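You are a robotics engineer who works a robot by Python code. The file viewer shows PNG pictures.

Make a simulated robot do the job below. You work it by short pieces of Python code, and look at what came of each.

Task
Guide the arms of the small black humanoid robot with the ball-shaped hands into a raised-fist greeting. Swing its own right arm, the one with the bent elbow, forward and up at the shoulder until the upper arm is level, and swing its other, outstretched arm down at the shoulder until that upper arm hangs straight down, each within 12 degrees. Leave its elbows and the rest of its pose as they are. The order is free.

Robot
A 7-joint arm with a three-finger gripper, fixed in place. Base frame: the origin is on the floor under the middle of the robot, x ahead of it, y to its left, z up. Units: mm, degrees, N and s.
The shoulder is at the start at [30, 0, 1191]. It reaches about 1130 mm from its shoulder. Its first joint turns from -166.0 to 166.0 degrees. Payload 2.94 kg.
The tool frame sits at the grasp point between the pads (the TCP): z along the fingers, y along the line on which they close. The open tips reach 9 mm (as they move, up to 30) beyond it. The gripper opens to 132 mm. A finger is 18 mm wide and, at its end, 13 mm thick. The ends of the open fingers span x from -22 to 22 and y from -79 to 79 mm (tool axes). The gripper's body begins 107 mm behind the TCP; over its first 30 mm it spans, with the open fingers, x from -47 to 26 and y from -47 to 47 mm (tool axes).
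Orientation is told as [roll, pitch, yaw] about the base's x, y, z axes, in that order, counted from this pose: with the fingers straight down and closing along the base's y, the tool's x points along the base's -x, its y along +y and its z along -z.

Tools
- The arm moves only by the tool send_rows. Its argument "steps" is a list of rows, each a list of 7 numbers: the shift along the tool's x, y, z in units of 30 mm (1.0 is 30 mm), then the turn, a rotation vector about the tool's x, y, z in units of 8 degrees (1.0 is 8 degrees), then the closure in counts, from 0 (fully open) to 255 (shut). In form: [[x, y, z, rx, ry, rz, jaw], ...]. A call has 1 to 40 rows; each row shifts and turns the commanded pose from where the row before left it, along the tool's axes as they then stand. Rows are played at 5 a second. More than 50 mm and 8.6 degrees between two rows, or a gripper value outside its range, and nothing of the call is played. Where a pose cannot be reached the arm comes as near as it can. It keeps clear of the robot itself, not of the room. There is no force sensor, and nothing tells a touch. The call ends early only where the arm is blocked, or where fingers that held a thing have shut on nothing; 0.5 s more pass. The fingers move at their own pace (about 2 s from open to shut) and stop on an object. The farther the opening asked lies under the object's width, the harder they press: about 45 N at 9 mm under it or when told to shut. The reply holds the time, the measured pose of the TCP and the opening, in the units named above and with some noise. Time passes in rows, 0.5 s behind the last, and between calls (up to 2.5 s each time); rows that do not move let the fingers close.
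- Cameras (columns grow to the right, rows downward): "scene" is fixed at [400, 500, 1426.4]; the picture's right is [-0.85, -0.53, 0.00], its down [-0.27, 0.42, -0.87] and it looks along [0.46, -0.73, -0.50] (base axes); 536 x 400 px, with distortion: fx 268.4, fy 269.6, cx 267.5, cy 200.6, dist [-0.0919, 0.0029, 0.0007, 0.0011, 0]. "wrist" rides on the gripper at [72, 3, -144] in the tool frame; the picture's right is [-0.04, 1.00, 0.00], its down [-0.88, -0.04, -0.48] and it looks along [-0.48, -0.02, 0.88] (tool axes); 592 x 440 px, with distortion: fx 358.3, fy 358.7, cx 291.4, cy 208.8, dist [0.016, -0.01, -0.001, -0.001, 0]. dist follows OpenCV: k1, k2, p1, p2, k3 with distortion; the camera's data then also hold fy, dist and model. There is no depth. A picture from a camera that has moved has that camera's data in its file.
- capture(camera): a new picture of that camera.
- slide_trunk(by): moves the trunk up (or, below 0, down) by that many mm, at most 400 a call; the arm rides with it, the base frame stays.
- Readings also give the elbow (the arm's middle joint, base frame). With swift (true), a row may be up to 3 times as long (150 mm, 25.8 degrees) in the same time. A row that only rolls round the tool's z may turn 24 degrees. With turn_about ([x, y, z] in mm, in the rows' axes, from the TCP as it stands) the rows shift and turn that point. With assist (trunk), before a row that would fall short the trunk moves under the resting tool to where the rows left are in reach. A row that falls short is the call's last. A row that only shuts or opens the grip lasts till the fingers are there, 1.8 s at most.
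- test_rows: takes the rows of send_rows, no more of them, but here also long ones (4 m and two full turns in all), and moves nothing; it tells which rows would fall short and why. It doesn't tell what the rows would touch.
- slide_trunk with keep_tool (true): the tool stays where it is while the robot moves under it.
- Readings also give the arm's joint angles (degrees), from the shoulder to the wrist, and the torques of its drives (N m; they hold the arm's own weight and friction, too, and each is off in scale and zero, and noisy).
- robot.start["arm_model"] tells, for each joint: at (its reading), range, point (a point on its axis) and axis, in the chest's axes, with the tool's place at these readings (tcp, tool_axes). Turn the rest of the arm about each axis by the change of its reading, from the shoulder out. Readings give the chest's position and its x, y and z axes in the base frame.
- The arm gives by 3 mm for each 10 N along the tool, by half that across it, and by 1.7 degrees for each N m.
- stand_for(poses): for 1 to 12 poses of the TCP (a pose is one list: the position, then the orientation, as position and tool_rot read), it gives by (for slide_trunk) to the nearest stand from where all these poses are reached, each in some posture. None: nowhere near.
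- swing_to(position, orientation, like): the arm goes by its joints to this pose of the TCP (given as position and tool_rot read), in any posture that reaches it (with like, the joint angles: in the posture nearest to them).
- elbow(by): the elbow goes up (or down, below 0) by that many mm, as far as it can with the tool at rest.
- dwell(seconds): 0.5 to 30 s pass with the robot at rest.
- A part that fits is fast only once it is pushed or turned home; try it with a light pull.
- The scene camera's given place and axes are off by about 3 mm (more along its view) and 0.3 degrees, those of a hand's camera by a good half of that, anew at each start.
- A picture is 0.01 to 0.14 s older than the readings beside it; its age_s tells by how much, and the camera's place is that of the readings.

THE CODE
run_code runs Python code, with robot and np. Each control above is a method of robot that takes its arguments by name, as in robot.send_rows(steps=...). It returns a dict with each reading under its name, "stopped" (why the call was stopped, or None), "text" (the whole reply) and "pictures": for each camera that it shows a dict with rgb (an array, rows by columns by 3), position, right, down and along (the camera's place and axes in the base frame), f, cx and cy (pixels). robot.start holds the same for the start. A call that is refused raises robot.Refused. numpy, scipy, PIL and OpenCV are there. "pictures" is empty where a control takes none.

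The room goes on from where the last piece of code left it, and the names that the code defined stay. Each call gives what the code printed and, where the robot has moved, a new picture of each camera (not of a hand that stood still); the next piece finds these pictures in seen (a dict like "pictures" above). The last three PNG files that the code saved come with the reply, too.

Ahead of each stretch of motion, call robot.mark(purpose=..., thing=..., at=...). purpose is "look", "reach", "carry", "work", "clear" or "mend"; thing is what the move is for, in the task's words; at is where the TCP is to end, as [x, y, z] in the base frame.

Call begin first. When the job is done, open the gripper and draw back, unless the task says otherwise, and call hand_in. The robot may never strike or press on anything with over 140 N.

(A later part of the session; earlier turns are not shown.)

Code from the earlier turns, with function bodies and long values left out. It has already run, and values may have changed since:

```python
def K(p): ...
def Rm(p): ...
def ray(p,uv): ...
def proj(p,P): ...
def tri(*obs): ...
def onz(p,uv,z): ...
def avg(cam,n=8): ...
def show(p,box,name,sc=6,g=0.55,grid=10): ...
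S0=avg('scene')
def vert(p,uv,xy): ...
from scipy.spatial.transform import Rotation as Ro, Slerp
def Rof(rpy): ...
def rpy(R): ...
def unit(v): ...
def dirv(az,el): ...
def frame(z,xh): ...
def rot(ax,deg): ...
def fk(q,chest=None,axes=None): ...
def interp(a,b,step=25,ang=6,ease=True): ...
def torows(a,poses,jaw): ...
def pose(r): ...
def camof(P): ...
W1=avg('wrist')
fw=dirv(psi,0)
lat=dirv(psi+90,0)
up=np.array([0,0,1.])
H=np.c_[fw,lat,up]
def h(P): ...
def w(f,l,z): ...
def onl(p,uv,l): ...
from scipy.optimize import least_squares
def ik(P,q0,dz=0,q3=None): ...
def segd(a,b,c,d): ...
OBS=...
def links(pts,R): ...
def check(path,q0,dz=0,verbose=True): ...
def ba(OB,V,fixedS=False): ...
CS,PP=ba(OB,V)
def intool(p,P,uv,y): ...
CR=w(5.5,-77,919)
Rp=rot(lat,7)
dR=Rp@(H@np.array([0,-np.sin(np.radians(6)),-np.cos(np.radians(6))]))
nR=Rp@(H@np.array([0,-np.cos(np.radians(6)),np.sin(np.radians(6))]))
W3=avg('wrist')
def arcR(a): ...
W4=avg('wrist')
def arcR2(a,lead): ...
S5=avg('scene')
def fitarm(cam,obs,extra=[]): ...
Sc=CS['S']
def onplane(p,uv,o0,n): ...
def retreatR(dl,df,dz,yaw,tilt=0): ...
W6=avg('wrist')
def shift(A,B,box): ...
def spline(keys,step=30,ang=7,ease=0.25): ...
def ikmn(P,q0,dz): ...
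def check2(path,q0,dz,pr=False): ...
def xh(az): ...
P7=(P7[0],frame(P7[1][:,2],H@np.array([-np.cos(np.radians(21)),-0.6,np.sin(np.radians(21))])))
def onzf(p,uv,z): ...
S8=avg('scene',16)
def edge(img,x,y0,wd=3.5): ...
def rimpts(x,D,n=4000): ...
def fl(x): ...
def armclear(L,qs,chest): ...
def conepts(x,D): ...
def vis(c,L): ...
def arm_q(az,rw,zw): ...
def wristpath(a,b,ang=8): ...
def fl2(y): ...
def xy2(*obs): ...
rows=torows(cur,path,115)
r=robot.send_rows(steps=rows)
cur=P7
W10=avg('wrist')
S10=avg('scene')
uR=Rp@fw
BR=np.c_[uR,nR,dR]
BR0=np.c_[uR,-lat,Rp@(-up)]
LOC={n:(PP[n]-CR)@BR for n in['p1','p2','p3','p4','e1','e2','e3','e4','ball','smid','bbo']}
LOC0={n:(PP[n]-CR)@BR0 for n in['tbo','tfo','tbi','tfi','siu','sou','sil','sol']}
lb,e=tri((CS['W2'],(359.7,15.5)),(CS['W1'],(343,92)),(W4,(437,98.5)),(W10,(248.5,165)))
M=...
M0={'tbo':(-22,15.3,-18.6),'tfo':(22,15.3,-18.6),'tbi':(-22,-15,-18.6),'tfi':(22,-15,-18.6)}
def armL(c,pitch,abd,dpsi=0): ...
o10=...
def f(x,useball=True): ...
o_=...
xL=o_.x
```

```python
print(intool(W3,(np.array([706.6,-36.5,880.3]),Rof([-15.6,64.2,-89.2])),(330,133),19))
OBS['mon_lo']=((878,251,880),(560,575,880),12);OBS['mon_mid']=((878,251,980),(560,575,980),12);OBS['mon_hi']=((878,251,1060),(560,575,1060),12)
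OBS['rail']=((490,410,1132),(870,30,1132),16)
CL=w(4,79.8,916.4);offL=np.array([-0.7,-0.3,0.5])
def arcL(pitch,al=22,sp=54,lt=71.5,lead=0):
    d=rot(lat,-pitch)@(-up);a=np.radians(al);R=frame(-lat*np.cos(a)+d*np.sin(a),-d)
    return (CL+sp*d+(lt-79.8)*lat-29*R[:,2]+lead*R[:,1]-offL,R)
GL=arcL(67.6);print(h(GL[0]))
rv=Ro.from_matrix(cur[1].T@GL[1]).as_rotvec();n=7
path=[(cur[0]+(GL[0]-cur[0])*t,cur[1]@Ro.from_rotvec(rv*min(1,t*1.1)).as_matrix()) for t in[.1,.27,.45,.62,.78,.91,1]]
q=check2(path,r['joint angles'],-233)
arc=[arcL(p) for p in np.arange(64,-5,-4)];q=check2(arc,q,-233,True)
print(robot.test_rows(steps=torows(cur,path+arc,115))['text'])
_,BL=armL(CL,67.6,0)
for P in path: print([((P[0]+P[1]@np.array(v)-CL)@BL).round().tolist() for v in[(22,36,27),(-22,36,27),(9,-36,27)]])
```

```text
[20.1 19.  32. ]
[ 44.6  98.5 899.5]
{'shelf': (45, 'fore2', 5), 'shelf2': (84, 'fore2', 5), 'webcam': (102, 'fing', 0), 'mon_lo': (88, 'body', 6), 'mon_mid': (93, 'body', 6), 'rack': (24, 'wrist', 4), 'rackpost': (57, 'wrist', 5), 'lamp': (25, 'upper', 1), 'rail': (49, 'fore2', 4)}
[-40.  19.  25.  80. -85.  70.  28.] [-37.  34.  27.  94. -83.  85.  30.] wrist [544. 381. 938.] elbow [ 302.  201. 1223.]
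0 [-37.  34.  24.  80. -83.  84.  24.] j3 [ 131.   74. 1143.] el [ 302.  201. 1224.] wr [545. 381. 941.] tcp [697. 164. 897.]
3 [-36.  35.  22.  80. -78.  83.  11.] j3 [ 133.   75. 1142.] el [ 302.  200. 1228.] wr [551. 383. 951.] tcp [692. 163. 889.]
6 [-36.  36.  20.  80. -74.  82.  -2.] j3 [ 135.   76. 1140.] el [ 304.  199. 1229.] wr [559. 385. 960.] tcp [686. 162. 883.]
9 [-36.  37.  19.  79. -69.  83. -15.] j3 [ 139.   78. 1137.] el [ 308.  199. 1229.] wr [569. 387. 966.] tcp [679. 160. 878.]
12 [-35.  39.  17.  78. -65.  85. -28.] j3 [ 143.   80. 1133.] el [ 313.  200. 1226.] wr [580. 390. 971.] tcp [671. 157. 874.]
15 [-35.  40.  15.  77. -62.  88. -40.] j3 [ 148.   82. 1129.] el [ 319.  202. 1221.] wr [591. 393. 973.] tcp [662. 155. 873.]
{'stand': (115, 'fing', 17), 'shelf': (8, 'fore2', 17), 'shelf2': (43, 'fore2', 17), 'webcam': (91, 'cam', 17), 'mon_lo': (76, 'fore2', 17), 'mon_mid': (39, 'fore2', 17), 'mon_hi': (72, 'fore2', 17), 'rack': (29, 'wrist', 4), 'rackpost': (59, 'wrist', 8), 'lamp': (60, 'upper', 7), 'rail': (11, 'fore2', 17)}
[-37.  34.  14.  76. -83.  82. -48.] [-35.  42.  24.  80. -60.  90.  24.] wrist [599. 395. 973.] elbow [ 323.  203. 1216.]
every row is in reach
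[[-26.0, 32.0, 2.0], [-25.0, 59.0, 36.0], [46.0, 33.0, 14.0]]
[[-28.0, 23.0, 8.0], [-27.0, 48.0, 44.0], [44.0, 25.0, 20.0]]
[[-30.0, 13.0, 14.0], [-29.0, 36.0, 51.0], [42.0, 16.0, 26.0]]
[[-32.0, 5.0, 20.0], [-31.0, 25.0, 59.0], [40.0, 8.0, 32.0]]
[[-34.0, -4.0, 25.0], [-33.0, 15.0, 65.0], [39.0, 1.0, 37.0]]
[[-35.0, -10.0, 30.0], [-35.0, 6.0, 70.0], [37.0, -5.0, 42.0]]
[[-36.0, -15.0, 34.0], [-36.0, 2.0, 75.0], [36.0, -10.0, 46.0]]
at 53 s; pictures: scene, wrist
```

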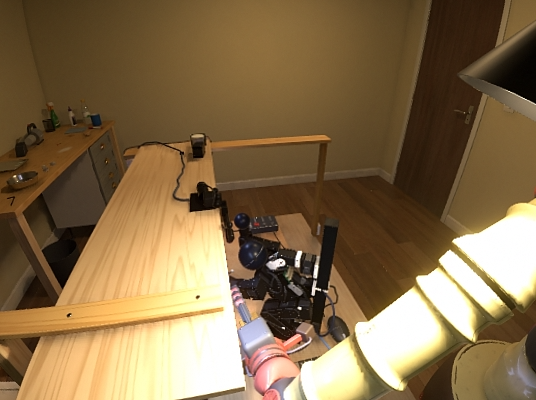

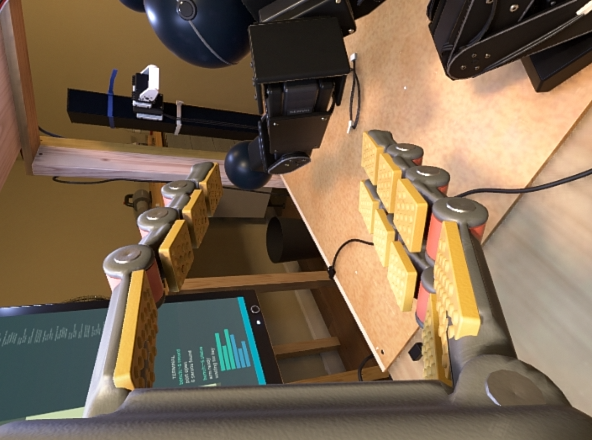

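```python
print(onz(W1,(38,176),719),onz(W1,(114,152),719),onz(W1,(167,135.3),719))
OBS['rack']=((290,410,945),(547,470,945),14);OBS['rackpost']=((545,472,716),(545,472,945),10)
def arcL(pitch,al=22,yaw=0,sp=54,lt=71.5,lead=0):
    d=rot(lat,-pitch)@(-up);a=np.radians(al);R=rot(-d,yaw)@frame(-lat*np.cos(a)+d*np.sin(a),-d)
    mid=CL+sp*d+(lt-79.8)*lat-12*(-lat*np.cos(a)+d*np.sin(a))
    return (mid-19*R[:,2]+lead*R[:,1]-offL,R)
def clr(P):
    q,pts,c=ik(P,[-36,36,22,80,-74,82,0],-233);out={}
    for on in('shelf','rail','rack','rackpost','mon_mid','mon_lo'):
        c1,d1,rb=OBS[on];out[on]=round(min(segd(a,b,c1,d1)-ra-rb for a,b,ra in links(pts,P[1]).values()))
    return out,pts[5].round()
for p,al,yw in[(67.6,22,0),(67.6,28,0),(67.6,32,0),(35,24,0),(35,26,4),(35,28,4),(-3,18,0),(-3,20,6),(-3,22,8),(-3,22,12),(-3,24,12)]: print(p,al,yw,clr(arcL(p,al,yw)))
```

```text
[294.8 410.6 719. ] [436.1 440.8 719. ] [548.5 464.6 719. ]
67.6 22 0 ({'shelf': 44, 'rail': 49, 'rack': 24, 'rackpost': 33, 'mon_mid': 92, 'mon_lo': 87}, array([543., 382., 938.]))
67.6 28 0 ({'shelf': 54, 'rail': 59, 'rack': 38, 'rackpost': 55, 'mon_mid': 110, 'mon_lo': 109}, array([521., 363., 949.]))
67.6 32 0 ({'shelf': 62, 'rail': 68, 'rack': 49, 'rackpost': 73, 'mon_mid': 122, 'mon_lo': 121}, array([507., 348., 956.]))
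35 24 0 ({'shelf': 26, 'rail': 29, 'rack': 31, 'rackpost': 37, 'mon_mid': 78, 'mon_lo': 91}, array([558., 382., 971.]))
35 26 4 ({'shelf': 36, 'rail': 40, 'rack': 36, 'rackpost': 46, 'mon_mid': 98, 'mon_lo': 104}, array([540., 372., 969.]))
35 28 4 ({'shelf': 36, 'rail': 40, 'rack': 42, 'rackpost': 54, 'mon_mid': 104, 'mon_lo': 110}, array([536., 366., 977.]))
-3 18 0 ({'shelf': 19, 'rail': 22, 'rack': 21, 'rackpost': 28, 'mon_mid': 40, 'mon_lo': 62}, array([594., 404., 954.]))
-3 20 6 ({'shelf': 22, 'rail': 26, 'rack': 23, 'rackpost': 29, 'mon_mid': 64, 'mon_lo': 90}, array([569., 392., 966.]))
-3 22 8 ({'shelf': 21, 'rail': 25, 'rack': 31, 'rackpost': 37, 'mon_mid': 73, 'mon_lo': 100}, array([562., 385., 976.]))
-3 22 12 ({'shelf': 29, 'rail': 32, 'rack': 35, 'rackpost': 43, 'mon_mid': 90, 'mon_lo': 112}, array([545., 377., 977.]))
-3 24 12 ({'shelf': 25, 'rail': 28, 'rack': 42, 'rackpost': 50, 'mon_mid': 91, 'mon_lo': 115}, array([548., 374., 986.]))
at 53 s; pictures: none, as the robot has not moved
```

```python
def arcL2(p,lead=0):
    t=(67.6-p)/70;return arcL(p,28-6*t*t,10*t,sp=56.5-1.5*t,lead=lead)
GL=arcL2(67.6)
rv=Ro.from_matrix(cur[1].T@GL[1]).as_rotvec();dv=GL[0]-cur[0];du=(dv@BL[:,0])*BL[:,0]
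path=[(cur[0]+(dv-du)*t+du*min(1,1.7*t),cur[1]@Ro.from_rotvec(rv*t).as_matrix()) for t in[.1,.27,.45,.62,.78,.91,1]]
q=check2(path,r['joint angles'],-233)
arc=[arcL2(p) for p in np.arange(64,-6,-4)];q=check2(arc,q,-233)
for P in path: print([((P[0]+P[1]@np.array(v)-CL)@BL).round().tolist() for v in[(22,36,27),(-22,36,27),(9,-36,27)]])
rows=torows(cur,path,115)+[[0,0,0,0,0,0,177]]
robot.mark(purpose='reach',thing="the humanoid robot's left upper arm",at=GL[0].tolist())
r=robot.send_rows(steps=rows);print(r['text']);cur=GL
print(GL[0]+offL,rpy(GL[1]))
W11=avg('wrist');S11=avg('scene')
show(W11,(170,0,430,280),'a.png',sc=4.5,g=0.5,grid=10)
```

```text
{'shelf': (55, 'fore2', 0), 'shelf2': (94, 'fore2', 0), 'webcam': (103, 'fing', 0), 'mon_lo': (107, 'body', 6), 'mon_mid': (108, 'body', 6), 'rack': (35, 'fore2', 3), 'rackpost': (54, 'wrist', 6), 'lamp': (26, 'upper', 1), 'rail': (59, 'fore2', 0)}
[-40.  18.  26.  85. -87.  69.  30.] [-36.  30.  27.  94. -85.  79.  31.] wrist [523. 363. 948.] elbow [ 287.  189. 1242.]
{'stand': (111, 'fing', 17), 'shelf': (24, 'fore2', 17), 'shelf2': (61, 'fore2', 17), 'webcam': (95, 'cam', 17), 'mon_lo': (105, 'body', 10), 'mon_mid': (81, 'fore2', 17), 'mon_hi': (105, 'fore2', 17), 'rack': (32, 'wrist', 17), 'rackpost': (39, 'wrist', 17), 'lamp': (44, 'upper', 9), 'rail': (27, 'fore2', 17)}
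[-36.  30.  16.  84. -86.  77. -47.] [-36.  36.  26.  85. -66.  82.  26.] wrist [553. 381. 975.] elbow [ 298.  195. 1244.]
[[-27.0, 32.0, 2.0], [-26.0, 60.0, 36.0], [45.0, 34.0, 14.0]]
[[-31.0, 23.0, 9.0], [-30.0, 50.0, 43.0], [41.0, 25.0, 21.0]]
[[-35.0, 14.0, 15.0], [-34.0, 39.0, 51.0], [37.0, 17.0, 27.0]]
[[-37.0, 5.0, 22.0], [-37.0, 29.0, 59.0], [35.0, 9.0, 34.0]]
[[-37.0, -4.0, 28.0], [-37.0, 19.0, 66.0], [35.0, 1.0, 39.0]]
[[-36.0, -10.0, 33.0], [-36.0, 11.0, 71.0], [36.0, -5.0, 44.0]]
[[-36.0, -15.0, 36.0], [-36.0, 6.0, 75.0], [36.0, -9.0, 48.0]]
time_s: 55.3
position: [697.3, 164.6, 900.2]
tool_rot: [-79.1, 19.6, 44.7]
finger_gap: 40.1
joint angles: [-36.3, 28.7, 26.7, 85.5, -87.1, 79.1, 30.6]
joint torques: [1.29, -33.73, -20.26, -11.82, -1.41, 1.94, -0.24]
elbow: [283.7, 187.0, 1244.0]
joints allow a turn about the tool's z of: [150.0, -200.0]
trunk travel left (down, up): [-21.0, 519.0]
chest position: [5.2, 3.7, 956.0]
chest axes: [[1.0, 0.0, -0.0047], [0.0, 1.0, -0.0035], [0.0047, 0.0035, 1.0]]
[695.73382621 164.57504588 900.41547659] [-79.04848734  19.66165892  44.90334765]
at 55 s; pictures: scene, wrist, a.png
```

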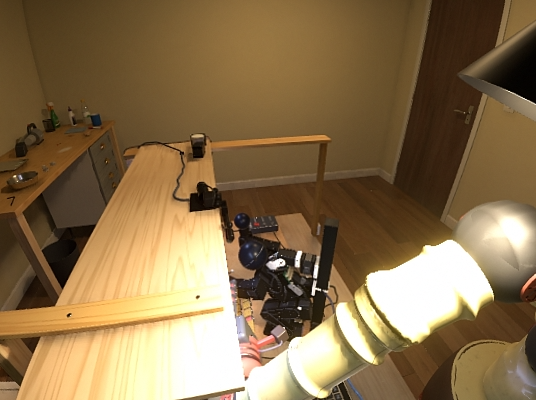

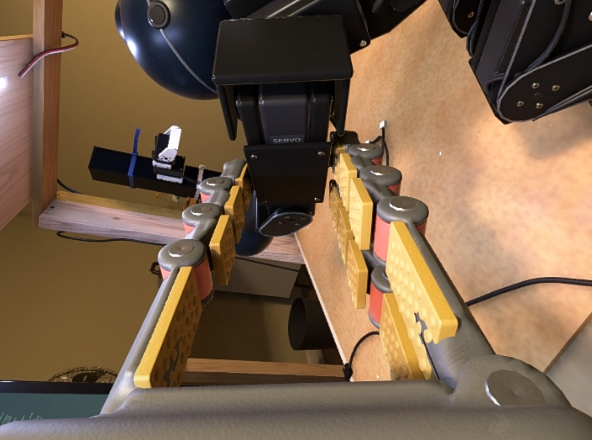

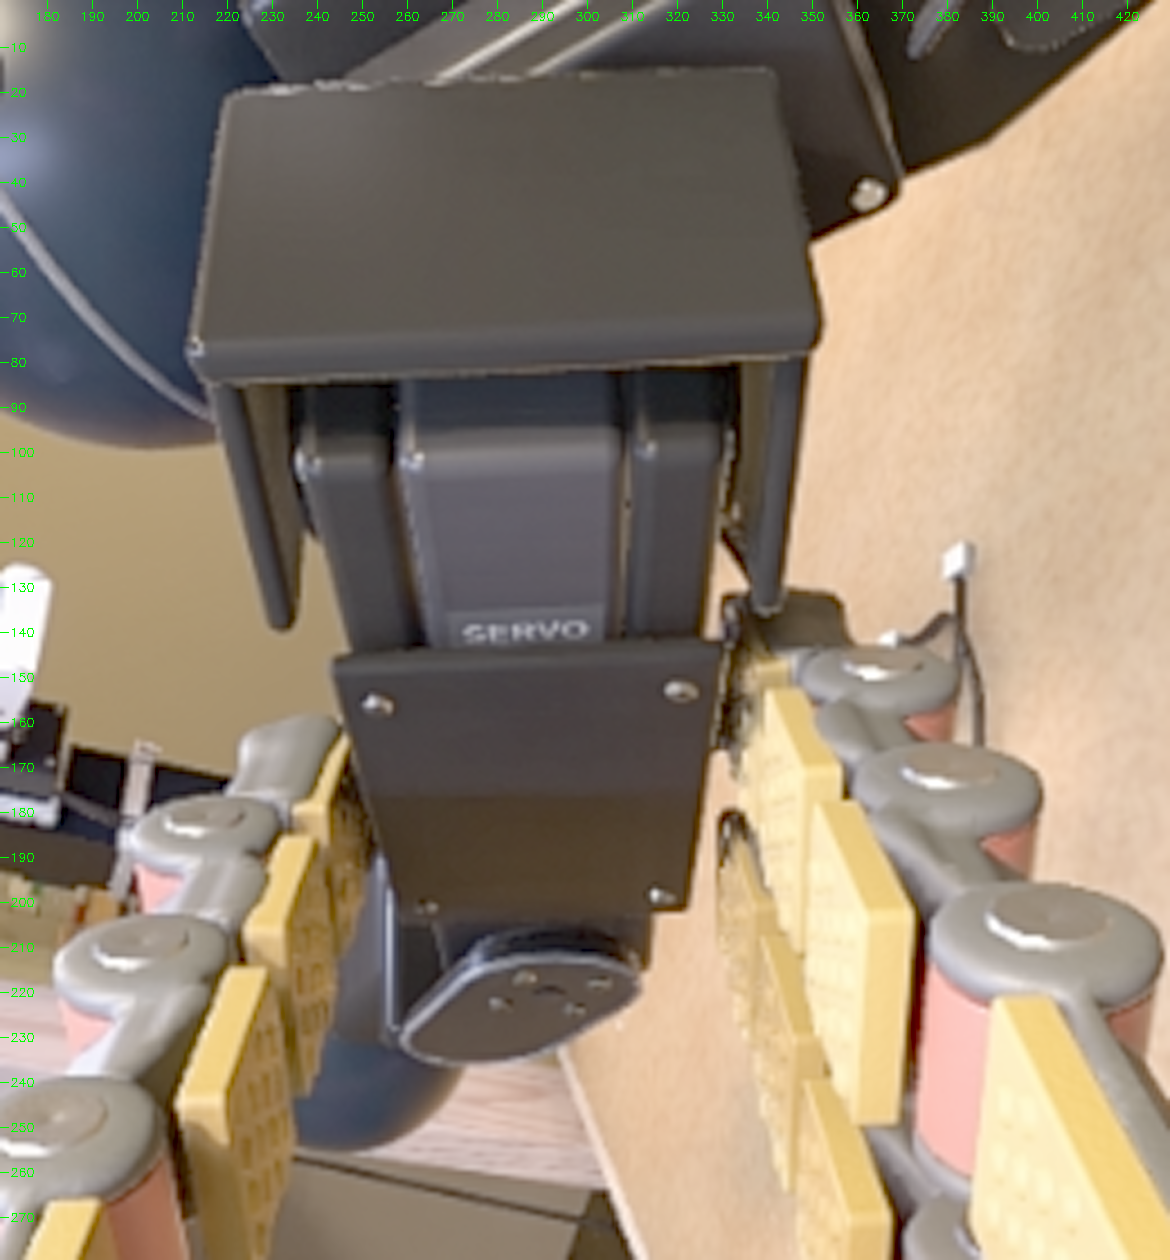

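```python
M.update({'p1':(-13.7,19.0,15.7),'p2':(13.7,19.0,15.7),'p3':(-13.7,19.0,61.1),'p4':(13.7,19.0,61.1),'eo':(0,22.4,82.5)})
o11={'tfo':(212.3,76),'tbo':(352,70),'tfi':(219.5,20),'tbi':(341.5,14.5),'p2':(253.3,155.8),'p1':(320.7,152.8),'p4':(264.2,201.2),'p3':(316.7,199),'eo':(292,220.3)}
def fitL(views,x0,prior=(4,79.8,916.4),sg=3):
    def f(x):
        res=[(x[:3]-prior)/sg,[x[5]/1.0],x[6:]/1.0]
        for i,(c,ob) in enumerate(views):
            P,B=armL(w(*x[:3])+x[6+3*i:9+3*i],x[3],x[4],x[5]);res+=[(proj(c,P[n])[0]-uv)/(1.2 if n[0]=='t' else 0.6) for n,uv in ob.items()]
        return np.concatenate(res)
    o=least_squares(f,np.r_[x0,np.zeros(3*len(views))]);sd=np.sqrt(np.diag(np.linalg.inv(o.jac.T@o.jac)))
    print(o.x[:6].round(1),'sd',sd[:6].round(1),'cost',round(o.cost,1));return o.x[:6]
fitL([(W11,o11)],xL);xL=fitL([(W10,o10),(W11,o11)],xL)
P,B=armL(w(*xL[:3]),*xL[3:6]);bl=(lb-w(*xL[:3]))@B;print('ball local',bl.round(1),'elbow bend',np.degrees(np.arctan2(bl[0],bl[2]-82.5)))
print('knee',h(tri((W10,(475,61)),(W11,(537,95.5)))[0]),'tors',h(tri((W10,(350,30)),(W11,(362,42.5)))[0]))
P,B=armL(w(*xL[:3]),0,xL[4]);print('at vertical: elbow',h((P['eo']+P['ei'])/2),'ball',h(w(*xL[:3])+B@bl))
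print('legs',shift(S8,S10,(262,302,300,322)),'head',shift(S8,S11,(235,238,256,262)),'fist',shift(S8,S11,(232,210,246,230)))
```

```text
[ 4.500e+00  7.790e+01  9.161e+02  6.790e+01 -1.080e+01 -8.000e-01] sd [1.  1.1 1.  0.2 0.6 0.5] cost 4.3
[ 4.300e+00  7.890e+01  9.162e+02  6.770e+01 -1.080e+01 -7.000e-01] sd [0.8 0.8 0.7 0.1 0.5 0.4] cost 13.4
ball local [ 39.7   1.  151.4] elbow bend 29.930489203257927
knee [-20.9  68.3 809.5] tors [-13.   59.7 889.5]
at vertical: elbow [  4.3  63.5 835.4] ball [ 43.9  51.5 767.3]
legs [ 0.02 -0.06] head [-0.   -0.01] fist [-0.    0.02]
at 55 s; pictures: none, as the robot has not moved
```

```python
offL=np.array([0.3,0,0.3]);CL=w(4.3,79.3,916.2)
ps=[65.5,62,58,54,50,46,42,38,34,30,26,22,18,14,10,6.5,3.5,1.5,0.5]
path=[arcL2(p,lead=min(1.5,0.5*(i+1))) for i,p in enumerate(ps)]
rows=torows(cur,path,177)
robot.mark(purpose='work',thing="the humanoid robot's outstretched left arm, swung down at the shoulder",at=path[-1][0].tolist())
r=robot.send_rows(steps=rows);print(r['text']);cur=path[-1]
print(cur[0]+offL,rpy(cur[1]))
W12=avg('wrist');S12=avg('scene')
show(W12,(170,0,430,280),'a.png',sc=4.5,g=0.5,grid=10)
show(S12,(210,200,360,350),'b.png',sc=7,g=0.5)
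```

```text
time_s: 59.4
position: [655.9, 154.8, 872.3]
tool_rot: [-1.3, 67.6, 113.3]
finger_gap: 40.8
joint angles: [-36.0, 33.5, 17.8, 85.1, -66.6, 81.0, -42.2]
joint torques: [0.49, -33.72, -19.25, -10.88, -0.49, 2.69, -0.21]
elbow: [294.9, 190.4, 1249.6]
joints allow a turn about the tool's z of: [220.0, -130.0]
trunk travel left (down, up): [-21.0, 519.0]
chest position: [6.6, 4.5, 955.6]
chest axes: [[1.0, 0.0, -0.0056], [0.0, 1.0, -0.0036], [0.0056, 0.0036, 1.0]]
[654.60399674 153.84081603 872.95769461] [ -1.29338916  67.59127379 113.39032027]
at 59 s; pictures: scene, wrist, a.png, b.png
```

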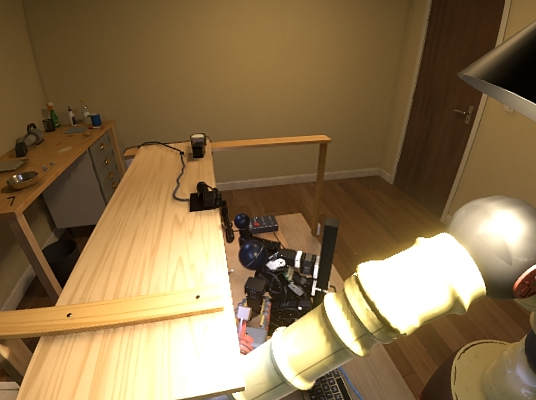

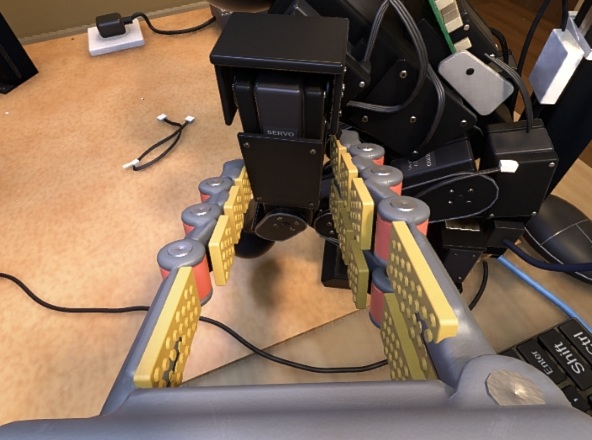

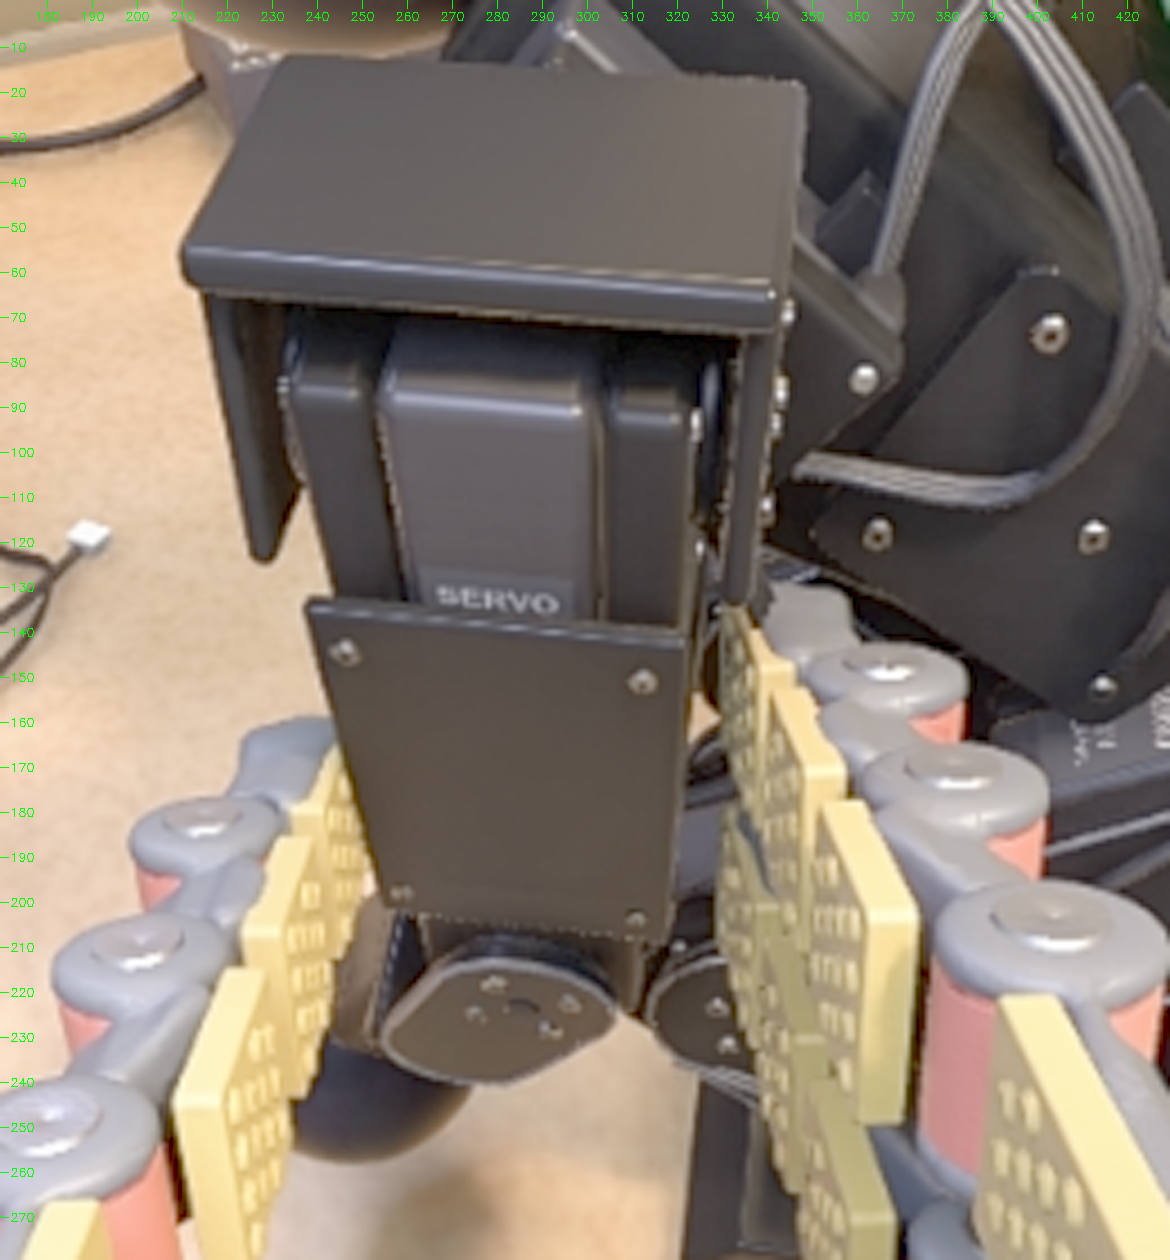

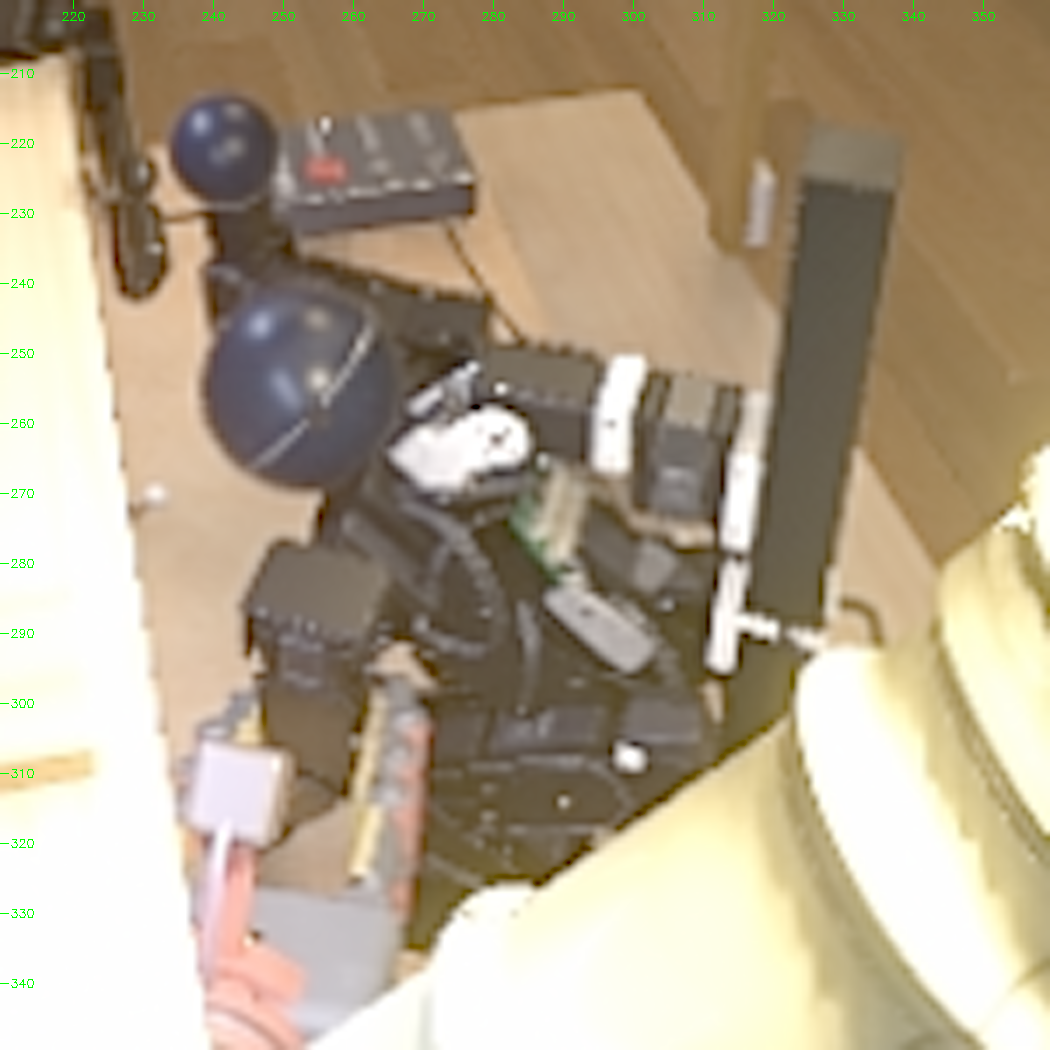

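```python
o12={'tfo':(209.8,53.5),'tbo':(342.5,64.3),'tfi':(232,11.8),'tbi':(348,17.5),'p2':(246,144.3),'p1':(312.4,150.8),'p4':(258.7,197.8),'p3':(310.9,203.5),'eo':(285.7,223.3)}
x12=fitL([(W12,o12)],np.r_[xL[:3],0,-11,0])
print('total',np.degrees(np.arccos(np.cos(np.radians(x12[3]))*np.cos(np.radians(x12[4])))))
P,B=armL(w(*x12[:3]),*x12[3:6]);bc=w(*x12[:3])+B@bl;print('ball px',proj(W12,bc),22.7*358/np.linalg.norm(bc-W12['position']))
P,B=armL(w(*xL[:3]),*xL[3:6]);bc=w(*xL[:3])+B@bl;print('ball px before',proj(W11,bc),22.7*358/np.linalg.norm(bc-W11['position']))
print('hip',shift(S0,S12,(280,280,310,312)),'fist',shift(S8,S12,(232,210,246,230)))
```

```text
[ 5.900e+00  7.980e+01  9.162e+02  2.600e+00 -1.200e+01  2.000e-01] sd [1.  1.1 1.  0.2 0.3 0.4] cost 3.8
total 12.2721688724055
ball px [[244.04217629 229.62984498]] 28.907288799118007
ball px before [[242.8096287 228.7577739]] 29.144346935369747
hip [ 0.76 -0.09] fist [-0.07  0.35]
at 59 s; pictures: none, as the robot has not moved
```

```python
path=[(cur[0]+(5.5*lat-1.2*fw-0.8*up)*t,cur[1]) for t in(.25,.5,.75,1)]
rows=[[0,0,0,0,0,0,185]]+torows(cur,path,185)
robot.mark(purpose='work',thing="the humanoid robot's left upper arm, eased to hang straight down",at=path[-1][0].tolist())
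r=robot.send_rows(steps=rows);print(r['text']);cur=path[-1]
print(cur[0]+offL,rpy(cur[1]))
W13=avg('wrist');S13=avg('scene')
show(W13,(170,0,430,280),'a.png',sc=4.5,g=0.5,grid=10)
print('hip',shift(S12,S13,(280,280,310,312)),'fist',shift(S12,S13,(232,210,246,230)))
```

```text
time_s: 61.0
position: [654.1, 157.7, 871.6]
tool_rot: [-0.6, 67.5, 113.9]
finger_gap: 38.4
joint angles: [-36.4, 33.6, 17.8, 85.1, -66.3, 81.3, -42.4]
joint torques: [-2.68, -33.75, -19.23, -10.83, -0.14, 1.99, -0.31]
elbow: [290.5, 190.0, 1251.2]
joints allow a turn about the tool's z of: [220.0, -130.0]
trunk travel left (down, up): [-21.0, 519.0]
chest position: [6.3, 2.1, 956.7]
chest axes: [[1.0, -0.0003, -0.0058], [0.0002, 1.0, -0.0029], [0.0058, 0.0029, 1.0]]
[652.021381   158.84282522 872.15769461] [ -1.29338916  67.59127379 113.39032027]
hip [0.01 0.  ] fist [-0.03  0.  ]
at 61 s; pictures: scene, wrist, a.png
```

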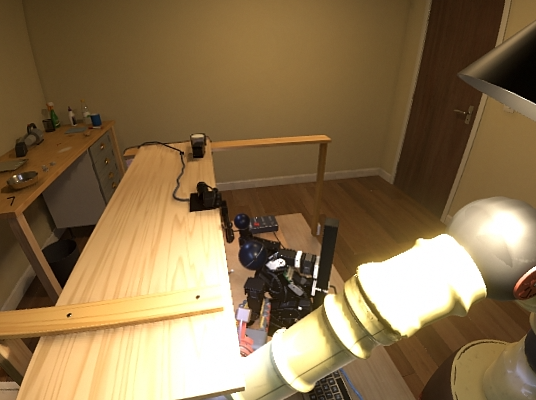

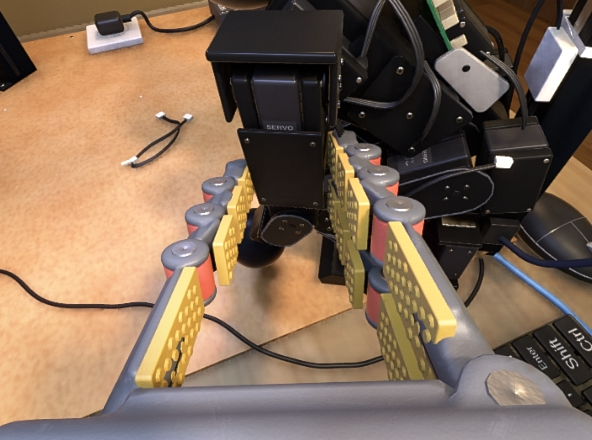

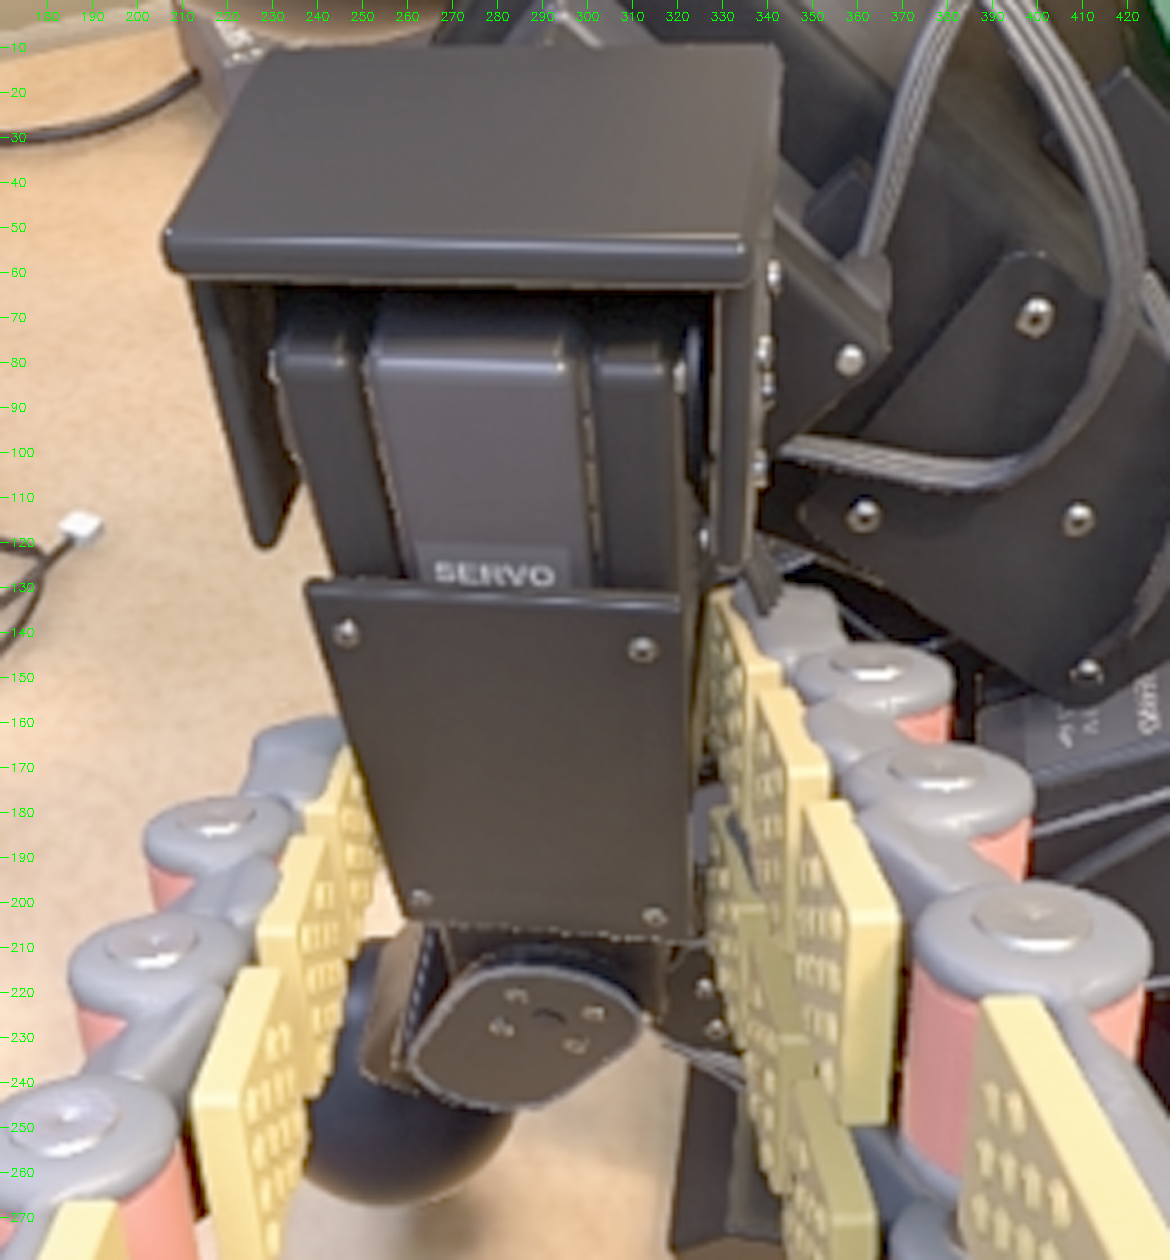

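```python
o13={'tfo':(206,50.5),'tbo':(336,53.5),'tfi':(229,10),'tbi':(342.5,9.5),'p2':(246.7,140),'p1':(312.2,143.6),'p4':(262.8,198.9),'p3':(315,203),'eo':(291.5,226.2)}
x13=fitL([(W13,o13)],x12)
print('total',np.degrees(np.arccos(np.cos(np.radians(x13[3]))*np.cos(np.radians(x13[4])))))
tip0=cur[0]+31*cur[1][:,2];print(h(tip0))
def retreatL(dl,df,dz,yaw,tilt=0):
    R=rot(up,yaw)@cur[1];R=R@rot([0,1,0],tilt)
    return (tip0+H@np.array([df,dl,dz])-31*R[:,2],R)
path=[retreatL(*a) for a in[(4,0,0,4),(12,0,1,10),(23,-2,3,17),(36,-6,6,24),(50,-14,10,30,1),(63,-28,14,34,2),(73,-46,18,36,3),(80,-66,22,37,3),(83,-80,25,37,3)]]
q=check2(path,r['joint angles'],-233,True)
for P in path: print([h(P[0]+P[1]@np.array(v)).round().tolist() for v in[(22,36,27),(-22,36,27),(-22,49,27),(9,-36,27)]])
```

```text
[ 4.300e+00  7.910e+01  9.159e+02 -1.000e+00 -8.500e+00 -1.000e-01] sd [1.  1.1 1.  0.2 0.3 0.4] cost 2.8
total 8.506304117777589
[  3.7  76.5 860. ]
0 [-37.  33.  19.  87. -69.  79. -42.] j3 [ 126.   72. 1147.] el [ 286.  194. 1254.] wr [530. 379. 974.] tcp [649. 162. 872.]
3 [-40.  22.  23. 100. -83.  67. -37.] j3 [  92.   52. 1166.] el [ 235.  174. 1295.] wr [441. 348. 980.] tcp [627. 185. 878.]
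6 [-45.  13.  27. 111. -94.  66. -30.] j3 [  65.   35. 1176.] el [ 189.  161. 1319.] wr [354. 329. 977.] tcp [575. 206. 888.]
{'stand': (114, 'fing', 0), 'shelf': (33, 'fore2', 0), 'shelf2': (72, 'fore2', 0), 'webcam': (103, 'cam', 0), 'mon_lo': (117, 'body', 0), 'mon_mid': (100, 'fore2', 0), 'rack': (29, 'wrist', 0), 'rackpost': (42, 'wrist', 0), 'cable': (87, 'fing', 8), 'lamp': (22, 'upper', 3), 'rail': (38, 'fore2', 0)}
[-49.  10.  19.  87. -94.  65. -42.] [-37.  33.  28. 115. -69.  79. -29.] wrist [317. 326. 984.] elbow [ 166.  154. 1331.]
[[-30.0, 67.0, 882.0], [-34.0, 84.0, 841.0], [-47.0, 81.0, 841.0], [38.0, 89.0, 870.0]]
[[-29.0, 72.0, 883.0], [-34.0, 88.0, 842.0], [-46.0, 84.0, 842.0], [37.0, 101.0, 871.0]]
[[-29.0, 79.0, 885.0], [-36.0, 94.0, 844.0], [-47.0, 88.0, 844.0], [34.0, 116.0, 873.0]]
[[-30.0, 89.0, 888.0], [-39.0, 103.0, 847.0], [-50.0, 96.0, 847.0], [27.0, 133.0, 876.0]]
[[-36.0, 100.0, 892.0], [-45.0, 113.0, 851.0], [-56.0, 104.0, 851.0], [17.0, 150.0, 880.0]]
[[-48.0, 112.0, 896.0], [-58.0, 123.0, 854.0], [-68.0, 114.0, 854.0], [1.0, 165.0, 884.0]]
[[-65.0, 121.0, 900.0], [-75.0, 132.0, 858.0], [-84.0, 122.0, 858.0], [-18.0, 176.0, 888.0]]
[[-85.0, 128.0, 904.0], [-95.0, 138.0, 862.0], [-104.0, 129.0, 862.0], [-38.0, 183.0, 892.0]]
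[[-99.0, 131.0, 907.0], [-109.0, 141.0, 865.0], [-118.0, 132.0, 865.0], [-52.0, 186.0, 895.0]]
at 61 s; pictures: none, as the robot has not moved
```

```python
path=[retreatL(*a) for a in[(4,0,0,4),(12,0,1,10),(23,-2,3,17),(36,-6,6,24),(50,-14,10,30,1),(63,-28,15,36,2),(74,-46,21,40,3),(82,-66,27,43,3),(86,-80,31,44,3)]]
q=check2(path,r['joint angles'],-233)
rows=[[0,0,0,0,0,0,140]]+torows(cur,path,115)
t_=robot.test_rows(steps=rows)['text'];print(t_)
robot.mark(purpose='clear',thing="the humanoid robot's left arm",at=path[-1][0].tolist())
r=robot.send_rows(steps=rows);print(r['text']);cur=path[-1]
W14=avg('wrist');S14=avg('scene')
show(W14,(130,0,470,230),'a.png',sc=4,g=0.5,grid=10)
show(S14,(210,200,360,350),'b.png',sc=7,g=0.5)
print('hip',shift(S0,S14,(280,280,310,305)),'fist',shift(S8,S14,(232,210,246,230)))
```

```text
{'stand': (114, 'fing', 0), 'shelf': (33, 'fore2', 0), 'shelf2': (72, 'fore2', 0), 'webcam': (103, 'cam', 0), 'mon_lo': (117, 'body', 0), 'mon_mid': (100, 'fore2', 0), 'rack': (29, 'wrist', 0), 'rackpost': (42, 'wrist', 0), 'cable': (84, 'fing', 8), 'lamp': (22, 'upper', 3), 'rail': (38, 'fore2', 0)}
[ -48.    6.   19.   87. -100.   63.  -42.] [-37.  33.  29. 119. -69.  79. -27.] wrist [301. 297. 990.] elbow [ 153.  134. 1342.]
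every row is in reach
time_s: 64.2
position: [537.3, 206.0, 901.4]
tool_rot: [-1.2, 70.7, 157.7]
finger_gap: 72.1
joint angles: [-47.6, 4.7, 29.8, 119.3, -100.4, 63.5, -26.8]
joint torques: [1.44, -22.37, -15.12, -10.42, -0.89, 2.13, -0.3]
elbow: [153.7, 134.8, 1344.8]
joints allow a turn about the tool's z of: [210.0, -150.0]
trunk travel left (down, up): [-21.0, 519.0]
chest position: [2.7, 2.9, 960.1]
chest axes: [[1.0, 0.0, -0.003], [0.0, 1.0, -0.003], [0.003, 0.003, 1.0]]
hip [ 0.73 -0.05] fist [-0.1   0.35]
at 64 s; pictures: scene, wrist, a.png, b.png
```

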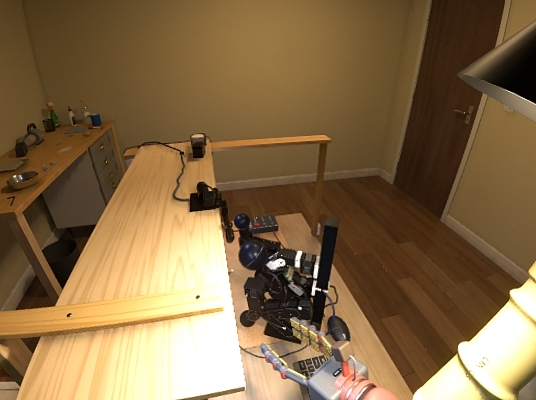

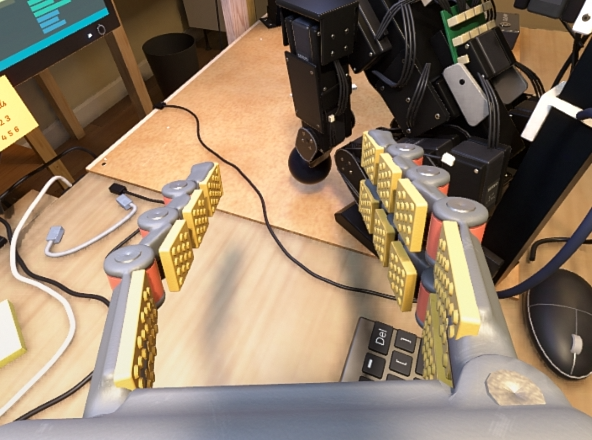

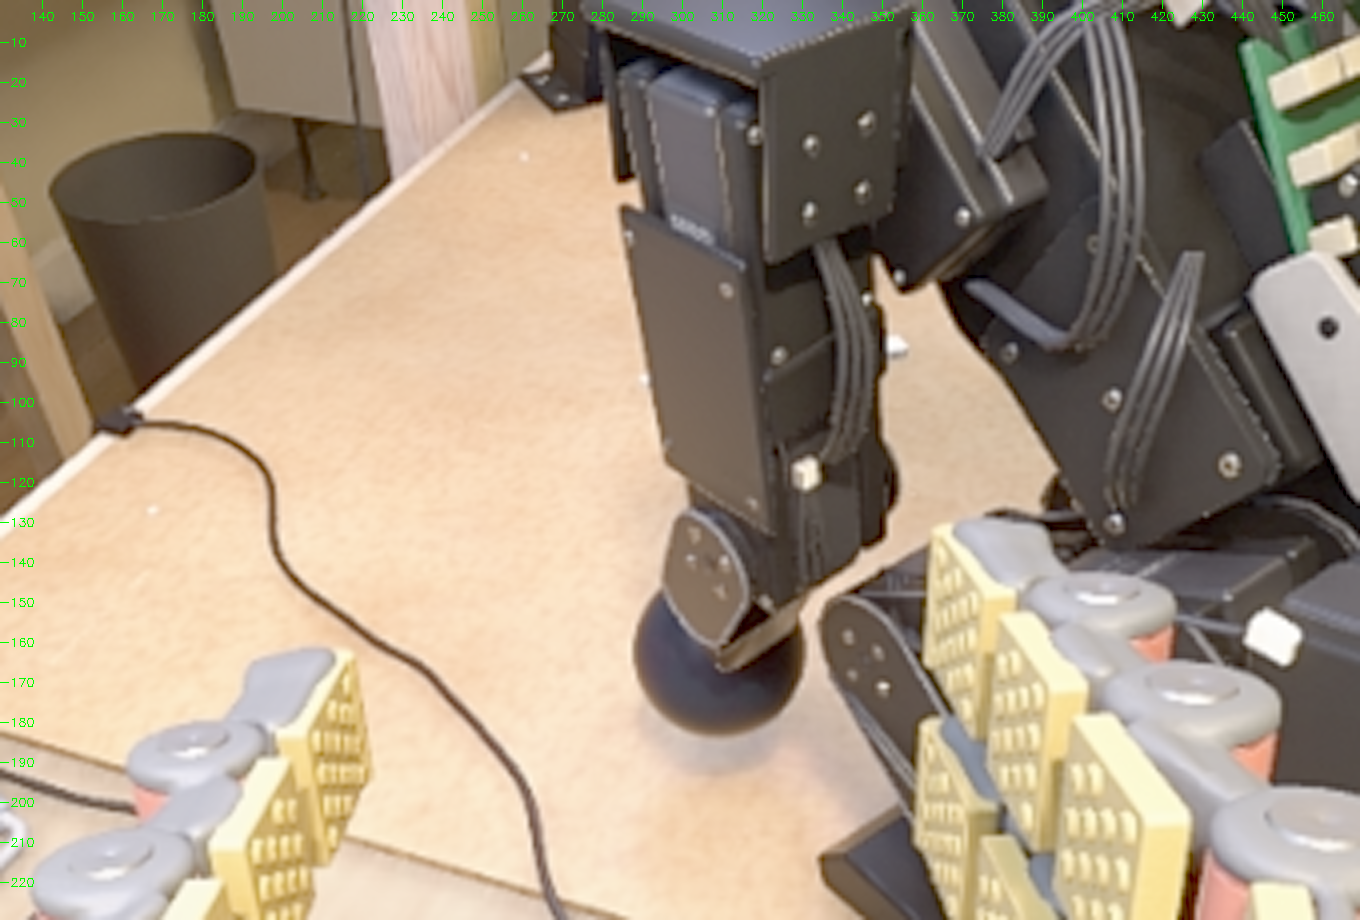

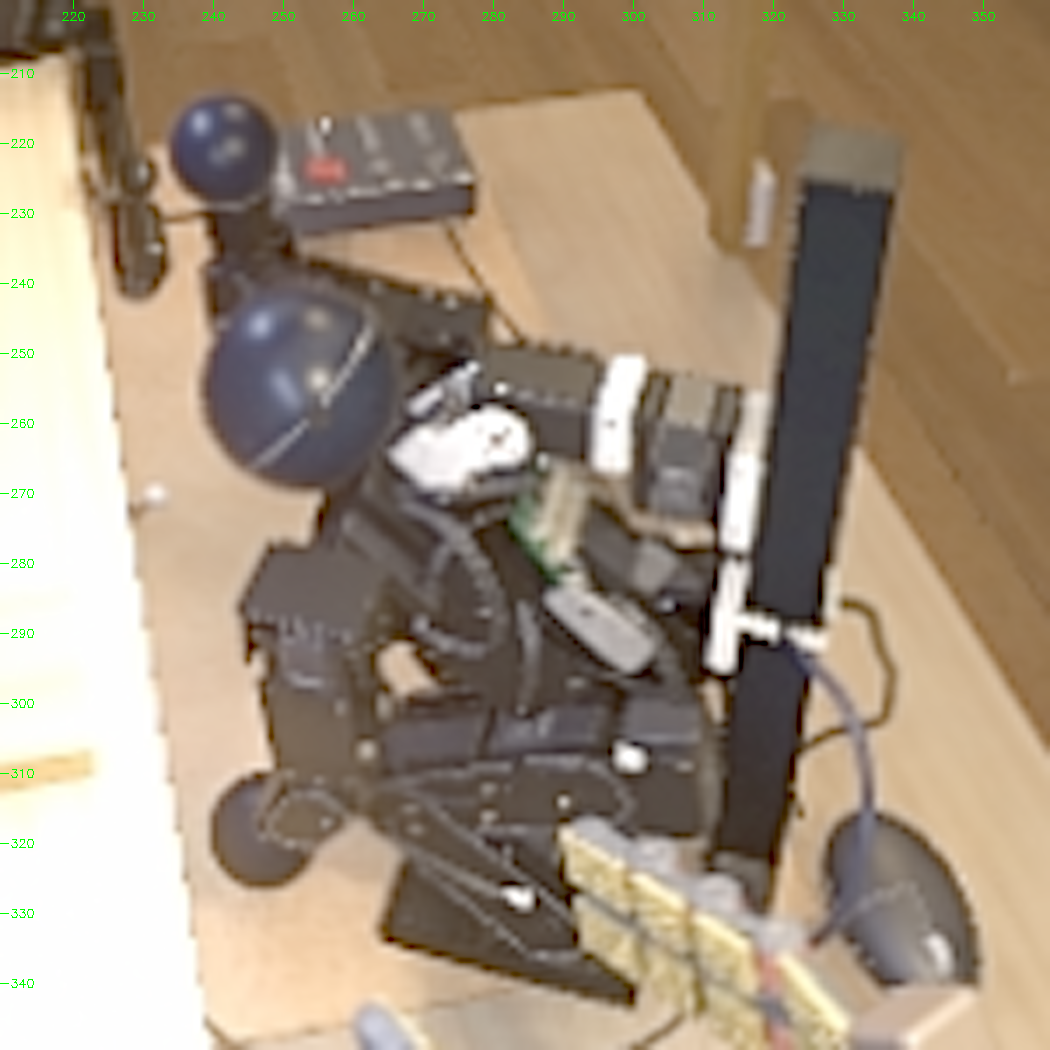

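```python
M0.update({'sou':(-23.4,5.7,-5.6),'siu':(-23.4,-5.7,-5.6),'sol':(-23.4,5.7,5.7),'sil':(-23.4,-5.7,5.7)});M['smid']=(-17.3,11,31.6)
o14={'tbo':(319,15.5),'sou':(332.3,35.7),'siu':(346,30),'sol':(332,52.5),'sil':(345,47),'p1':(311,71.8),'p2':(286.7,59),'p3':(317.5,124.5),'p4':(296.4,110.5),'eo':(306,140),'smid':(324.3,88.3)}
x14=fitL([(W14,o14)],x13);xb=fitL([(W13,o13),(W14,o14)],x13)
print('left total',np.degrees(np.arccos(np.cos(np.radians(x14[3]))*np.cos(np.radians(x14[4])))))
b2,e=tri((W14,(309,162)),(Sc,(247,318)));P,B=armL(w(*x14[:3]),*x14[3:6]);bl2=(b2-w(*x14[:3]))@B;print('left ball',h(b2),e,bl2.round(1),'elbow bend',np.degrees(np.arctan2(bl2[0],bl2[2]-82.5)))
a=min(np.arange(80,110,0.25),key=lambda a:np.linalg.norm(proj(Sc,CR+rot(lat,-a)@(PP['ball']-CR))[0]-(241.6,220.55)));print('right upper arm from vertical',a-7.3)
print('box',shift(S0,S14,(250,212,282,236)),'mouse',shift(S0,S14,(332,312,354,336)),'lamp',shift(S5,S14,(450,55,500,100)))
```

```text
[  5.   78.8 914.1  -1.4  -7.3  -0. ] sd [1.5 1.4 1.3 0.4 0.5 0.6] cost 4.4
[  4.3  79.2 915.2  -1.   -8.1  -0. ] sd [0.8 0.8 0.8 0.2 0.3 0.4] cost 9.4
left total 7.434539164042502
left ball [ 36.8  59.3 768. ] [2.4, 2.4] [ 35.2  -0.8 146.6] elbow bend 28.773024197285974
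right upper arm from vertical 89.95
box [0.06 0.  ] mouse [0.02 0.04] lamp [-0.03  0.05]
at 64 s; pictures: none, as the robot has not moved
```

Request:
hand_in()

```text
Handed in.
```

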